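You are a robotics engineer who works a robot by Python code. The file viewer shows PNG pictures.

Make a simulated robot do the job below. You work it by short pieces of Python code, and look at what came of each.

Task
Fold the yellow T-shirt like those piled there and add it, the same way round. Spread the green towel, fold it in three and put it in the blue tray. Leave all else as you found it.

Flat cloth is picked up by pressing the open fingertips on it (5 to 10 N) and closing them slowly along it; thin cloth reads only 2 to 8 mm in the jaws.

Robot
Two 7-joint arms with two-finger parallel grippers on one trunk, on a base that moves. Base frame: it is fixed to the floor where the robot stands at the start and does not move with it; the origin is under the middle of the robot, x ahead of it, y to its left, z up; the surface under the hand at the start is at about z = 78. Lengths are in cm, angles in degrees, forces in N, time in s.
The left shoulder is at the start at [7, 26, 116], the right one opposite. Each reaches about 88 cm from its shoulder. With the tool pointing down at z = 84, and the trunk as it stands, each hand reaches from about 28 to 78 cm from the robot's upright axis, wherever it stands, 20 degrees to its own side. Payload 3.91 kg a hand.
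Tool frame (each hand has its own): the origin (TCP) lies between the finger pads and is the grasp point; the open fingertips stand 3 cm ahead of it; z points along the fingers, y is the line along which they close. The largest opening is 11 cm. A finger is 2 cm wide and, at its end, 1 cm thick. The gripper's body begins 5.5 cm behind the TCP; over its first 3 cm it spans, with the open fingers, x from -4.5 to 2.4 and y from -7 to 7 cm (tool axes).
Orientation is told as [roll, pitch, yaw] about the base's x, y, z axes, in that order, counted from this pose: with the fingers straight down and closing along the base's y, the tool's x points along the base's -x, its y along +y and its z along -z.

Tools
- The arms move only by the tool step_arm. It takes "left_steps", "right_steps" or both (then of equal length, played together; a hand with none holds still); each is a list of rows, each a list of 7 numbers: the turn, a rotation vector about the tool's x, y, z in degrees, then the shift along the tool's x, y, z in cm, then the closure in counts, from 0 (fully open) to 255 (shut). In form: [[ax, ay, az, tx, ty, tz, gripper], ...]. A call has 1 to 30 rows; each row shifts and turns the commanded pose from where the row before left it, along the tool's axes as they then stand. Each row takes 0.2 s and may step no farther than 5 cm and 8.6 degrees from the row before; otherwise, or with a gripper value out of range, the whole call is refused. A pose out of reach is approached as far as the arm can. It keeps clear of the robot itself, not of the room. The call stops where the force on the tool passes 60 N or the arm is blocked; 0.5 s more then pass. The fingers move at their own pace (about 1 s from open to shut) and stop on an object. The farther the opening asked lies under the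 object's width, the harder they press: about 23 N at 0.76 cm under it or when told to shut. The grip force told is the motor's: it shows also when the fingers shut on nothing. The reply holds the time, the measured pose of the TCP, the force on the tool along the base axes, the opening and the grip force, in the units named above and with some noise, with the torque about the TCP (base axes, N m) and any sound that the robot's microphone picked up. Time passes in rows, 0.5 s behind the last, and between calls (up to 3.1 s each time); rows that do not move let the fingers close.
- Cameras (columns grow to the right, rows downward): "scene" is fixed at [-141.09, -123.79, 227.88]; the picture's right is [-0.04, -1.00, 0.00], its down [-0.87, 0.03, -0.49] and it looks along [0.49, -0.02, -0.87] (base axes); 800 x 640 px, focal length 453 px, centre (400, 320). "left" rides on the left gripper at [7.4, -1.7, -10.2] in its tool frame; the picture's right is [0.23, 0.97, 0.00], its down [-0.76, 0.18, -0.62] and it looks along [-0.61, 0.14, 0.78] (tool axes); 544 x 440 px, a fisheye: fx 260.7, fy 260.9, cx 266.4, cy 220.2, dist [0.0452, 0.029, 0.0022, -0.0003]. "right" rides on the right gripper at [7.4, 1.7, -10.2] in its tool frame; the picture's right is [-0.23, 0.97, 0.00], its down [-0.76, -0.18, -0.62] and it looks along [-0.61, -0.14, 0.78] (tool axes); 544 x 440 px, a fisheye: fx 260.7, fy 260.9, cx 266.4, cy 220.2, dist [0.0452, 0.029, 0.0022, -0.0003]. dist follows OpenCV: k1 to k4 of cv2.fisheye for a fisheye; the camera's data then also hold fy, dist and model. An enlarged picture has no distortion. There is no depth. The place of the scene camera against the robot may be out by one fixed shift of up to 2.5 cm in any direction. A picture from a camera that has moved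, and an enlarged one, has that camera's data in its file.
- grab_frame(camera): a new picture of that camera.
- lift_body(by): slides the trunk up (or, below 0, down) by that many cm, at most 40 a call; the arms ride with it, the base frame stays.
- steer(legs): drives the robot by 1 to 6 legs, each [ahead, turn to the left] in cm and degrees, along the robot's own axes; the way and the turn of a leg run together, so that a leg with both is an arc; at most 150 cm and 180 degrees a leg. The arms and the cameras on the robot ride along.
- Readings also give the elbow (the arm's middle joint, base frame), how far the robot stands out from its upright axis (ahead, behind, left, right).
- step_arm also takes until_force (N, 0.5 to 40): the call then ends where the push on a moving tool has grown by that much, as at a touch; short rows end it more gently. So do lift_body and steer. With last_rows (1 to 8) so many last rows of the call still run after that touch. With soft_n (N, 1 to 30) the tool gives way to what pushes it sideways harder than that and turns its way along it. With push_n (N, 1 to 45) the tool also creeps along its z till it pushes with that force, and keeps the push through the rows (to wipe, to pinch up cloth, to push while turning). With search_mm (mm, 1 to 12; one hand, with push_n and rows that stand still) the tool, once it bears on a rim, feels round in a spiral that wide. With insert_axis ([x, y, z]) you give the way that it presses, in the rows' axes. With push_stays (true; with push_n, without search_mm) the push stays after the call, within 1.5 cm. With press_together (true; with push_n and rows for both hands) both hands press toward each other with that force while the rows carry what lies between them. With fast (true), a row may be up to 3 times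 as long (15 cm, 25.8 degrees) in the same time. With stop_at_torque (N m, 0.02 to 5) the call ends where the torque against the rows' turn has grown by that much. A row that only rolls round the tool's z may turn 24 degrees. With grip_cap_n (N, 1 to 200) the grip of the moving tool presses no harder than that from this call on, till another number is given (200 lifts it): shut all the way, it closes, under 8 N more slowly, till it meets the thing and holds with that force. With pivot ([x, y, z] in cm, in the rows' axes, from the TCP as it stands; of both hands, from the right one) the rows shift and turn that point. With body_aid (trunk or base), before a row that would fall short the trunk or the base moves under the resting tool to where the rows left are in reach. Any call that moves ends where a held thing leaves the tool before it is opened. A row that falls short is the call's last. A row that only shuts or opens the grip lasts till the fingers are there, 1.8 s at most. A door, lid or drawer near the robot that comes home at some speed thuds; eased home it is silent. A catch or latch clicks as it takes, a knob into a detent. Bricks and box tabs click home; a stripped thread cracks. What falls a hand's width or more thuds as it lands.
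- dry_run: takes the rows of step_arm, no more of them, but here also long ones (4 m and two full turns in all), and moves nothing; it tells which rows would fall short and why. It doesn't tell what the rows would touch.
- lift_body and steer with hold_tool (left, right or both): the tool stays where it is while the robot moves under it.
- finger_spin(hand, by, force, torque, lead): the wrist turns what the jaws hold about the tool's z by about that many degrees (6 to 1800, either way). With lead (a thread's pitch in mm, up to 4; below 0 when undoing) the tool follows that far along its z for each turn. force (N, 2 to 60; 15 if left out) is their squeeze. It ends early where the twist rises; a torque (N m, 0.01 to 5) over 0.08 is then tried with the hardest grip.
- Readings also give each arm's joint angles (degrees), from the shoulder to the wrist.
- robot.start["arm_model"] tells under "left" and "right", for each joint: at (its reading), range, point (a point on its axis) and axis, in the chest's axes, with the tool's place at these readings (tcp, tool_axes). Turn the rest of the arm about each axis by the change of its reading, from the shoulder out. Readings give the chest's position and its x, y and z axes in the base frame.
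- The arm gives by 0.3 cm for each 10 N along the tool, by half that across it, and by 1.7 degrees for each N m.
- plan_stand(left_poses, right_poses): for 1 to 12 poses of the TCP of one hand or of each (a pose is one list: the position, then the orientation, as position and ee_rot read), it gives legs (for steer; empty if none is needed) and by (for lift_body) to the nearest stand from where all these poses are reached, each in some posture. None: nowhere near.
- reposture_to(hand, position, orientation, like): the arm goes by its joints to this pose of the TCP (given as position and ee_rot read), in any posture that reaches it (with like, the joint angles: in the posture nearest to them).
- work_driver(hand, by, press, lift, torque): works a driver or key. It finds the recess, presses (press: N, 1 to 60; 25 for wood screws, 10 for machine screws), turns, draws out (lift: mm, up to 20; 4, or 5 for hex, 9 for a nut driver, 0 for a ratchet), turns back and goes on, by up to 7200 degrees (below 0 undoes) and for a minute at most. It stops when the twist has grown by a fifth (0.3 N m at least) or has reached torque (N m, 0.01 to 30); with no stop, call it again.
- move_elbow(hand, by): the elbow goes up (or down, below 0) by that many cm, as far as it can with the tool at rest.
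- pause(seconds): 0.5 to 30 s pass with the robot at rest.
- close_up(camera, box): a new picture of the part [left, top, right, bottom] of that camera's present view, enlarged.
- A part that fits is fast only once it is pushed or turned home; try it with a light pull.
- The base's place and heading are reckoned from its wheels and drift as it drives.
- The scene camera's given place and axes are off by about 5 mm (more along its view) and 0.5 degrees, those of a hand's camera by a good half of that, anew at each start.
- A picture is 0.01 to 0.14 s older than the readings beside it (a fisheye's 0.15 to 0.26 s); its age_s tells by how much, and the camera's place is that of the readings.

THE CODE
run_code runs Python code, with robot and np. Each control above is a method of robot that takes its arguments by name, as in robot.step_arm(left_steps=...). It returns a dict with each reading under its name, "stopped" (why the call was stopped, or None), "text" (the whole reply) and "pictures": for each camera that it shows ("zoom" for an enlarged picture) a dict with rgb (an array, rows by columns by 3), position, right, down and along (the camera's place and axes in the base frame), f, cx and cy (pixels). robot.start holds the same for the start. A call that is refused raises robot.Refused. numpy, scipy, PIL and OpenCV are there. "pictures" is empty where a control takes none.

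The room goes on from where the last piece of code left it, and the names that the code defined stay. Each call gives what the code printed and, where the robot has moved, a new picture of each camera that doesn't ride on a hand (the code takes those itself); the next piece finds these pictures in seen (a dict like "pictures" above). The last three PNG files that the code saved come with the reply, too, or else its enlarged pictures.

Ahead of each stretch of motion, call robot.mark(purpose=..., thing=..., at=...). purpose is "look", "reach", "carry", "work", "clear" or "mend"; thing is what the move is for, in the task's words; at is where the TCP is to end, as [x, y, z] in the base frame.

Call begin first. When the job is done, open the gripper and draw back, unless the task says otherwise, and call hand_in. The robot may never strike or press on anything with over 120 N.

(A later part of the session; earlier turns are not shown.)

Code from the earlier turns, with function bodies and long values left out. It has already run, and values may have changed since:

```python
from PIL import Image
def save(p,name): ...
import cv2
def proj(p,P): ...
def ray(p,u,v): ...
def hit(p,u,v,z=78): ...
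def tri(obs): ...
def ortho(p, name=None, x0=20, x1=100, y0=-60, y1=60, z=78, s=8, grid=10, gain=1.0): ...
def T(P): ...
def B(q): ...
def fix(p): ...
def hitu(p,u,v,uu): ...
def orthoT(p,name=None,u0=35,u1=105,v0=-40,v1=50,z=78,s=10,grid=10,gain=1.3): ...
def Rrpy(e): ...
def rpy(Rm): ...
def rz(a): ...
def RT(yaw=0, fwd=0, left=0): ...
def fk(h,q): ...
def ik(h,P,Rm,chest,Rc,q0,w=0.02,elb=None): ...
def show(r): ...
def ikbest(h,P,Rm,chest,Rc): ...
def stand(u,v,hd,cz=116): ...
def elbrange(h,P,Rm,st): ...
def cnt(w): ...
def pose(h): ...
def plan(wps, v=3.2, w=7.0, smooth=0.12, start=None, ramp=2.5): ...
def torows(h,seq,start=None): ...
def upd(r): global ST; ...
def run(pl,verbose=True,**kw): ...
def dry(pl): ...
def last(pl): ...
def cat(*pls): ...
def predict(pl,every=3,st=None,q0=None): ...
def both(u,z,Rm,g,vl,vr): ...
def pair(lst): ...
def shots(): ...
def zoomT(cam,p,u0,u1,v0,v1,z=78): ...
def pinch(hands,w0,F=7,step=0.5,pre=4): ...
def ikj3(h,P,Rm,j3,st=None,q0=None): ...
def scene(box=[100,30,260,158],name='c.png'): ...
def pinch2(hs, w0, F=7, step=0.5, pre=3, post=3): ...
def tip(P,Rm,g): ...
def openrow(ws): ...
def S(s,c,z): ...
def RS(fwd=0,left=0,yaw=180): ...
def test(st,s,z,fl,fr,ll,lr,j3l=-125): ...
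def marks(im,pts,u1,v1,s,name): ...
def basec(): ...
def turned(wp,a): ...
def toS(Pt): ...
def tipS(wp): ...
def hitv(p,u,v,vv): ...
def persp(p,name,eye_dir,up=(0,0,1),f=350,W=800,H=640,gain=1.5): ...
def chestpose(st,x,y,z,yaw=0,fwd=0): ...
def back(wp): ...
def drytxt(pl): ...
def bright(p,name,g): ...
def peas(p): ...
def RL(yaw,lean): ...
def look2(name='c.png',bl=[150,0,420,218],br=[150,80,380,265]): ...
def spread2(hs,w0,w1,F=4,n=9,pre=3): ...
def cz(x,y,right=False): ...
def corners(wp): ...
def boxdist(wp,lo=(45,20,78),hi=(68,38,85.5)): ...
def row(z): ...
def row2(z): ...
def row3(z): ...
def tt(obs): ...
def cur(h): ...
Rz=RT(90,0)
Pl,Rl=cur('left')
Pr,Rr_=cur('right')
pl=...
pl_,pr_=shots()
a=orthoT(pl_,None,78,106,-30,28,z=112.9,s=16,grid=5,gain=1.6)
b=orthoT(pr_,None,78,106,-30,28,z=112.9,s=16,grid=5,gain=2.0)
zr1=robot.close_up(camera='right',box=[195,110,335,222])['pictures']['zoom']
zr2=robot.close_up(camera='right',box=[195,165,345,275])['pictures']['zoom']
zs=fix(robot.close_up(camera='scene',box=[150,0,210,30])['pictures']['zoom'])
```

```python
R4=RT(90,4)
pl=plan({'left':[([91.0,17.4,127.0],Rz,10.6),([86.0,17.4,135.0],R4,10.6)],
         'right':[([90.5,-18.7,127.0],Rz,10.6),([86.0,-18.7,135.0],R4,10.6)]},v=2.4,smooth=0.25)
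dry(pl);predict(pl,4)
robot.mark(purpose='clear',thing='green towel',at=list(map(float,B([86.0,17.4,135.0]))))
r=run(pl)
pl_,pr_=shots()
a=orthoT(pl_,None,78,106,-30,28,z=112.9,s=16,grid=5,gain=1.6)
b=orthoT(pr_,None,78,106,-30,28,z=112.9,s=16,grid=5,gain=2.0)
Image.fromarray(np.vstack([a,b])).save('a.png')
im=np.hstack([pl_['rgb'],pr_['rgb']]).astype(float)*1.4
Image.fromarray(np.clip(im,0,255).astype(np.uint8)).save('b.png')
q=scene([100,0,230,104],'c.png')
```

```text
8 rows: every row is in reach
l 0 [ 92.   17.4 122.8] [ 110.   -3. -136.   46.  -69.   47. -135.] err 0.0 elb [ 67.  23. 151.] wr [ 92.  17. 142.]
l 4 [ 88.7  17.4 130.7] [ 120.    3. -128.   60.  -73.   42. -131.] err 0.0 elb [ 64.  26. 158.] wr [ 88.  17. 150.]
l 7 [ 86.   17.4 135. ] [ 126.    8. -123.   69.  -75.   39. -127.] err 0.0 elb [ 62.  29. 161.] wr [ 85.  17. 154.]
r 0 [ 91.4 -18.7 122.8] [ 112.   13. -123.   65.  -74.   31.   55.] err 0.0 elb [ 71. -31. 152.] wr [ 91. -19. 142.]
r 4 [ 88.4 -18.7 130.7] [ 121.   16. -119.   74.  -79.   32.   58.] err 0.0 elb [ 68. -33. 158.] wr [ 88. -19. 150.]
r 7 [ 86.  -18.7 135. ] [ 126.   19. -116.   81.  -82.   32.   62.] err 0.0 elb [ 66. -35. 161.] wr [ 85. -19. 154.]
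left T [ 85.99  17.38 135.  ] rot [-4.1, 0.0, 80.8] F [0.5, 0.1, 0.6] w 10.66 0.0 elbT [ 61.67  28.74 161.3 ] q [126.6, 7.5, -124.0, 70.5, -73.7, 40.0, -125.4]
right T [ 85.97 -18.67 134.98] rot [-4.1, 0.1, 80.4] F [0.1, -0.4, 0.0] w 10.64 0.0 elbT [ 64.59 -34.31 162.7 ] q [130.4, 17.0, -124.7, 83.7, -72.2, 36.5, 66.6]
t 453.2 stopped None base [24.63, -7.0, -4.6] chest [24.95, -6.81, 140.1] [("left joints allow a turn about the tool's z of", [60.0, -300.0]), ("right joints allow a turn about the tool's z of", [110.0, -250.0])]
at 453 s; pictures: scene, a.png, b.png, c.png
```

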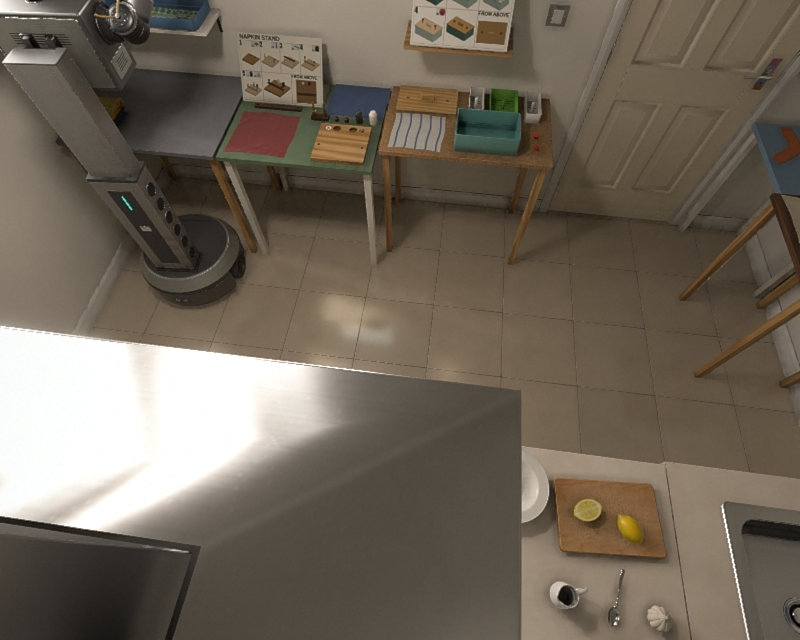

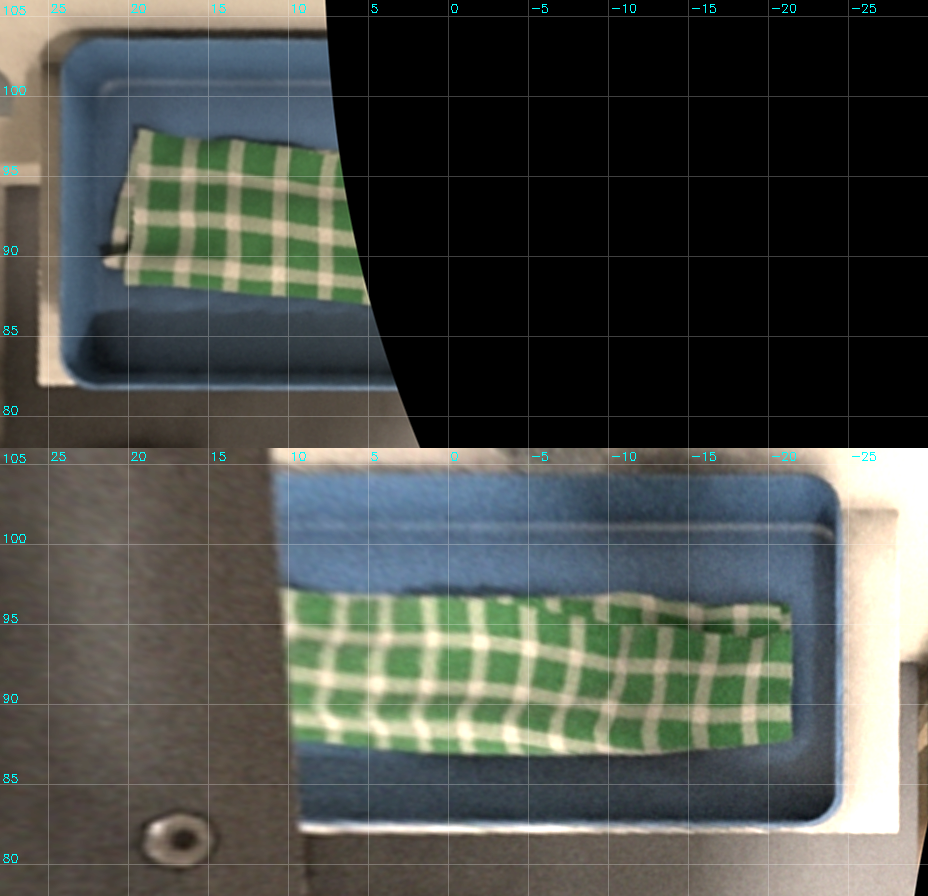

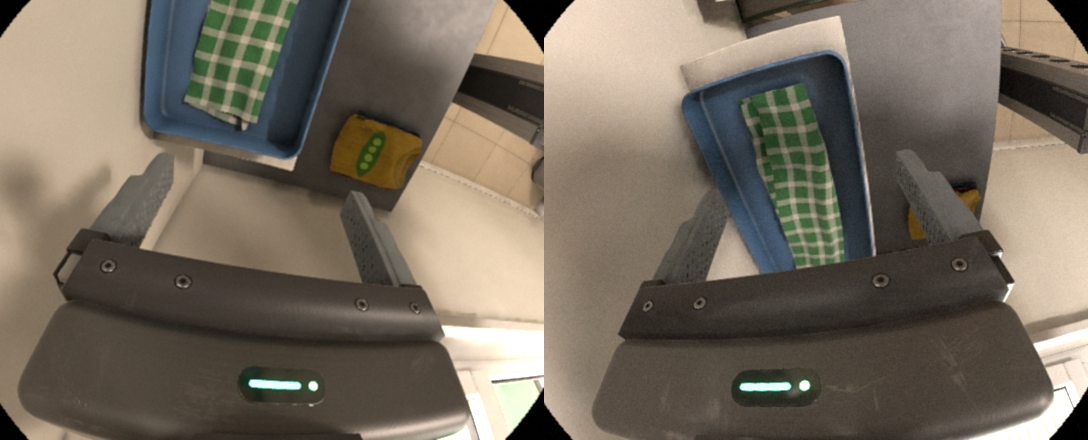

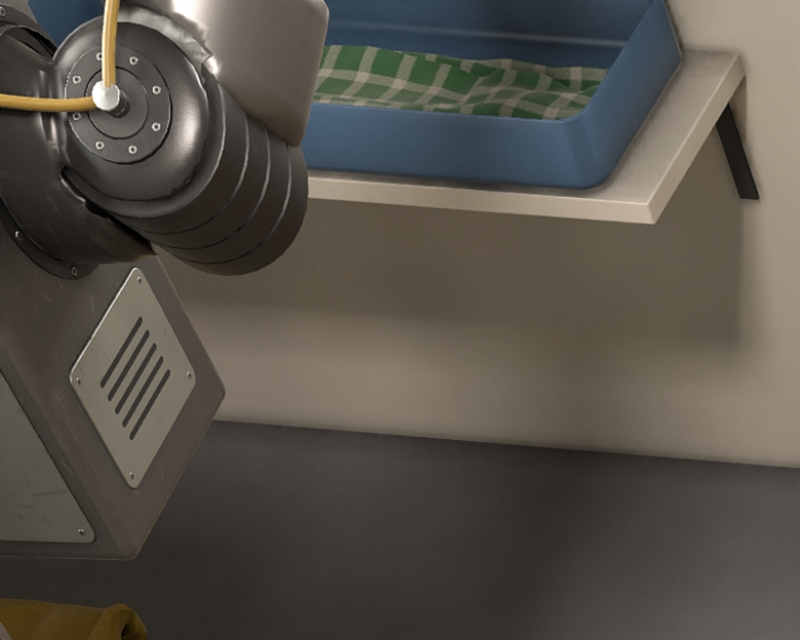

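```python
zr3=robot.close_up(camera='right',box=[165,70,335,275])['pictures']['zoom'];bright(zr3,'a.png',1.9)
zl3=robot.close_up(camera='left',box=[315,100,435,200])['pictures']['zoom'];bright(zl3,'b.png',1.8)
a=orthoT(zr2,None,84,100,-24,0,z=112.9,s=36,grid=0,gain=2.0)
b=orthoT(zr3,None,84,100,-24,0,z=112.9,s=36,grid=0,gain=2.0)
# plane sweep for the height of the towel's top
def g(p,z): return cv2.GaussianBlur(orthoT(p,None,85,99,-22,-3,z=z,s=12,grid=0,gain=1)[...,0].astype(np.float32),(0,0),1)
zs_=np.arange(112,117.01,0.1);best=np.full((168,228),-2.0);bz=np.zeros((168,228))
for z in zs_:
    A=g(zr2,z);Bm=g(zr3,z);bl=lambda x:cv2.GaussianBlur(x,(0,0),11)
    ma,mb=bl(A),bl(Bm);c=(bl(A*Bm)-ma*mb)/np.sqrt((bl(A*A)-ma*ma+1)*(bl(Bm*Bm)-mb*mb+1))
    m=c>best;best[m]=c[m];bz[m]=z
np.set_printoptions(linewidth=200)
for uu in [95,93.5,92,90.5,89]:
    print(uu,[round(float(bz[int((99-uu)*12),int((-3-vv)*12)]),1) for vv in range(-6,-19,-1)])
Image.fromarray(np.vstack([a,b])).save('c.png')
```

```text
95 [112.9, 113.2, 113.3, 113.3, 113.3, 113.2, 113.3, 113.6, 113.9, 113.8, 113.9, 113.7, 113.8]
93.5 [112.6, 112.9, 113.0, 113.1, 113.0, 113.0, 113.2, 113.5, 113.7, 113.8, 113.7, 113.9, 114.5]
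92 [112.6, 112.8, 112.8, 112.9, 113.0, 113.1, 113.4, 113.7, 113.8, 113.9, 114.0, 114.2, 114.9]
90.5 [112.7, 113.0, 113.0, 113.2, 113.3, 113.3, 113.5, 113.7, 113.9, 114.1, 114.3, 114.7, 115.4]
89 [113.2, 113.6, 113.8, 113.8, 113.9, 113.9, 114.0, 114.1, 114.3, 114.5, 114.7, 114.9, 115.5]
at 453 s; pictures: a.png, b.png, c.png
```

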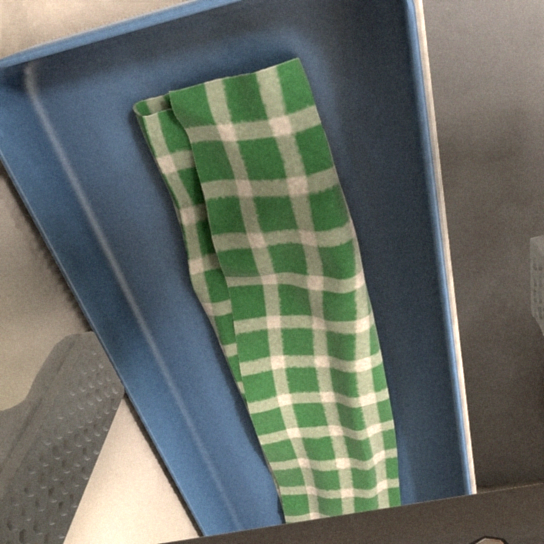

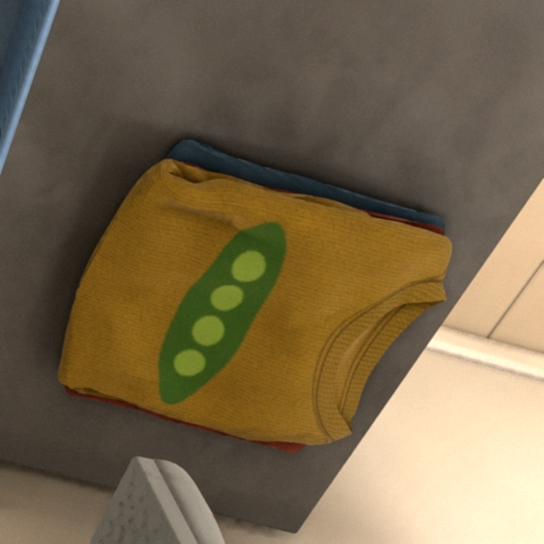

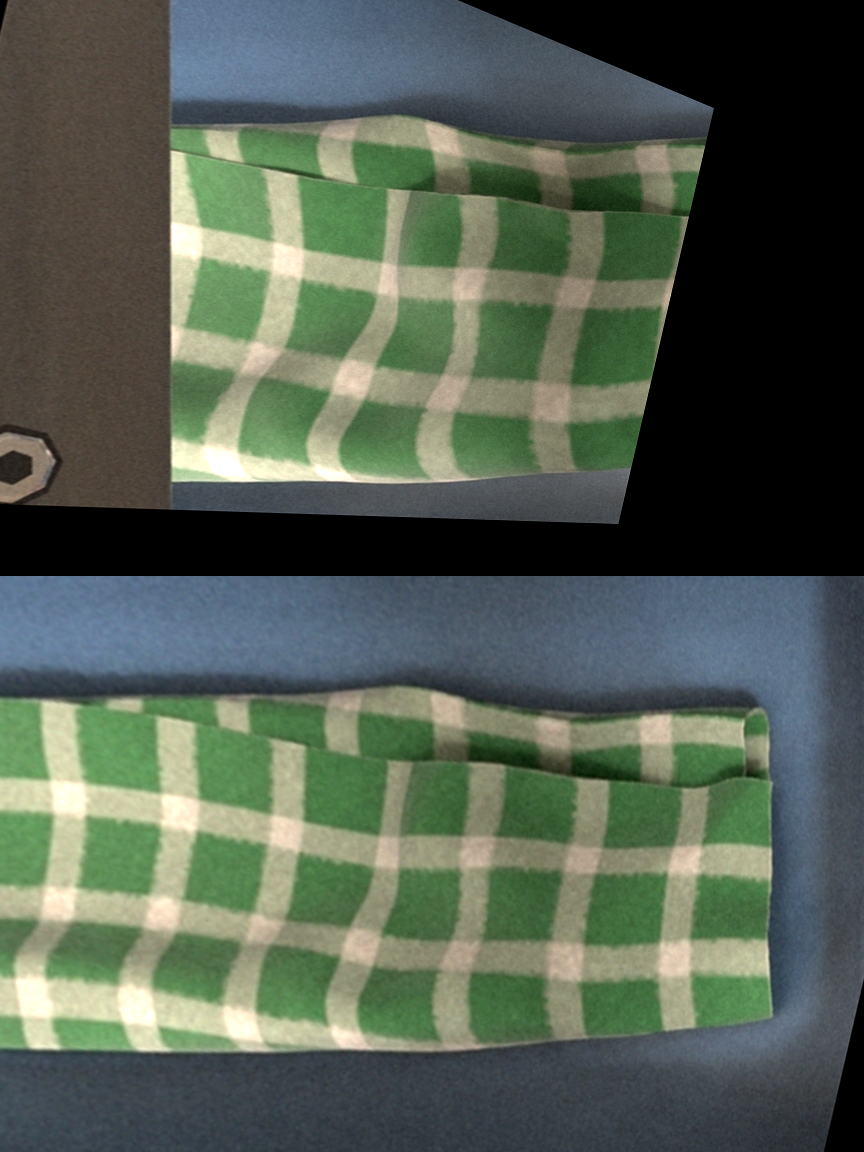

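```python
robot.mark(purpose='clear',thing='green towel',at=list(map(float,B([66.1,15.8,135.0]))))
r=upd(robot.steer(legs=[[-20,0]]));show(r)
pl_,pr_=shots()
im=np.hstack([pl_['rgb'],pr_['rgb']]).astype(float)*1.4
Image.fromarray(np.clip(im,0,255).astype(np.uint8)).save('a.png')
q=scene([60,0,280,176],'b.png')
```

```text
left T [ 66.72  15.81 134.84] rot [-3.9, 0.0, 80.8] F [0.6, 0.2, -0.3] w 10.66 0.1 elbT [ 42.16  27.17 161.3 ] q [126.6, 7.5, -124.0, 70.4, -73.7, 40.0, -125.5]
right T [ 66.7  -20.24 134.84] rot [-3.9, 0.1, 80.4] F [0.4, -0.3, 0.0] w 10.64 0.0 elbT [ 45.19 -35.87 162.7 ] q [130.4, 17.0, -124.7, 83.6, -72.2, 36.5, 66.6]
t 455.0 stopped None base [5.16, -4.99, -4.5] chest [5.67, -5.22, 140.09] []
at 455 s; pictures: scene, a.png, b.png
```

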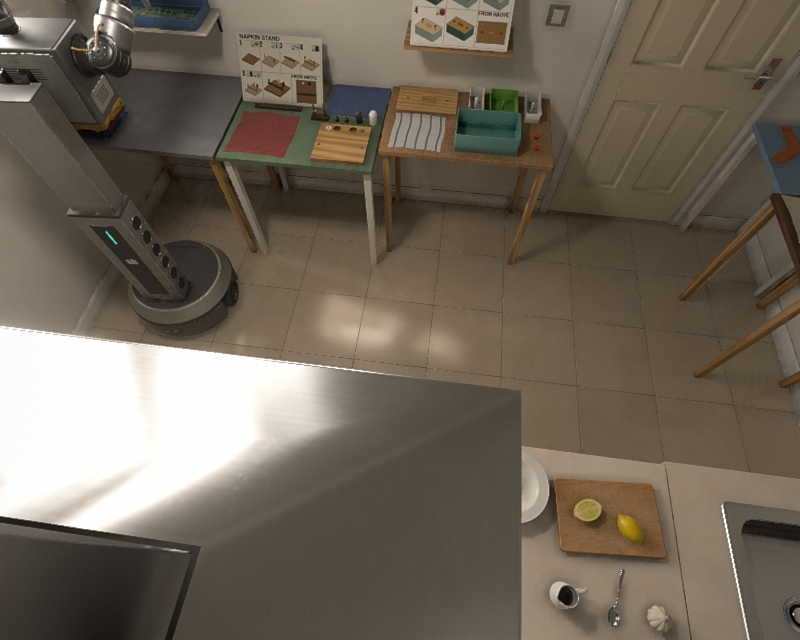

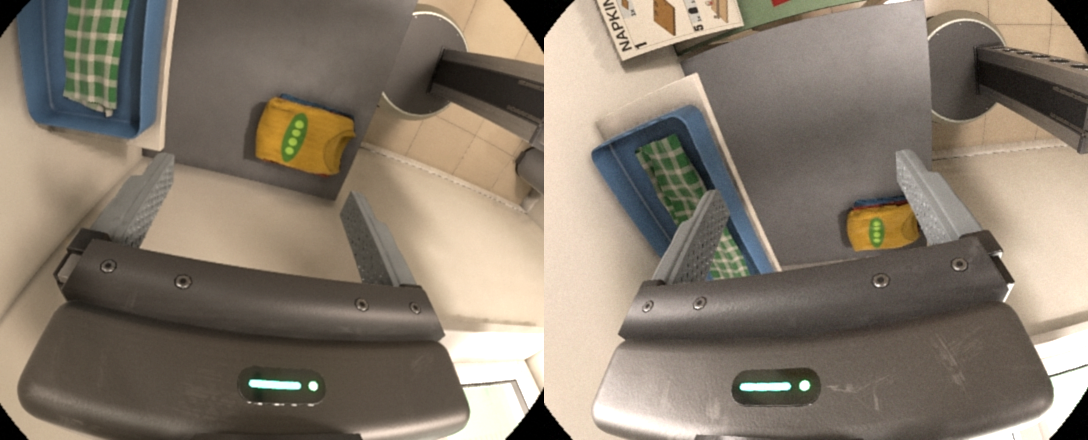

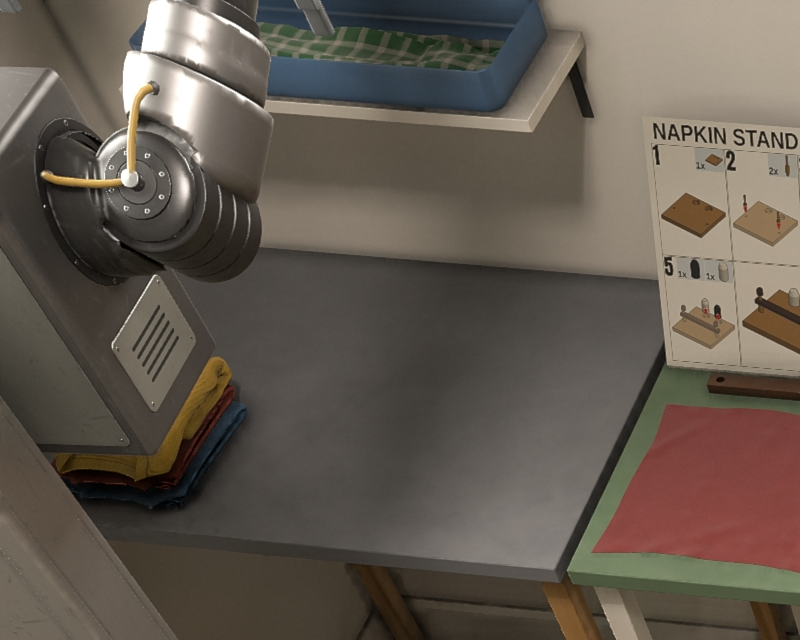

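Request:
hand_in()

```text
Handed in.
```

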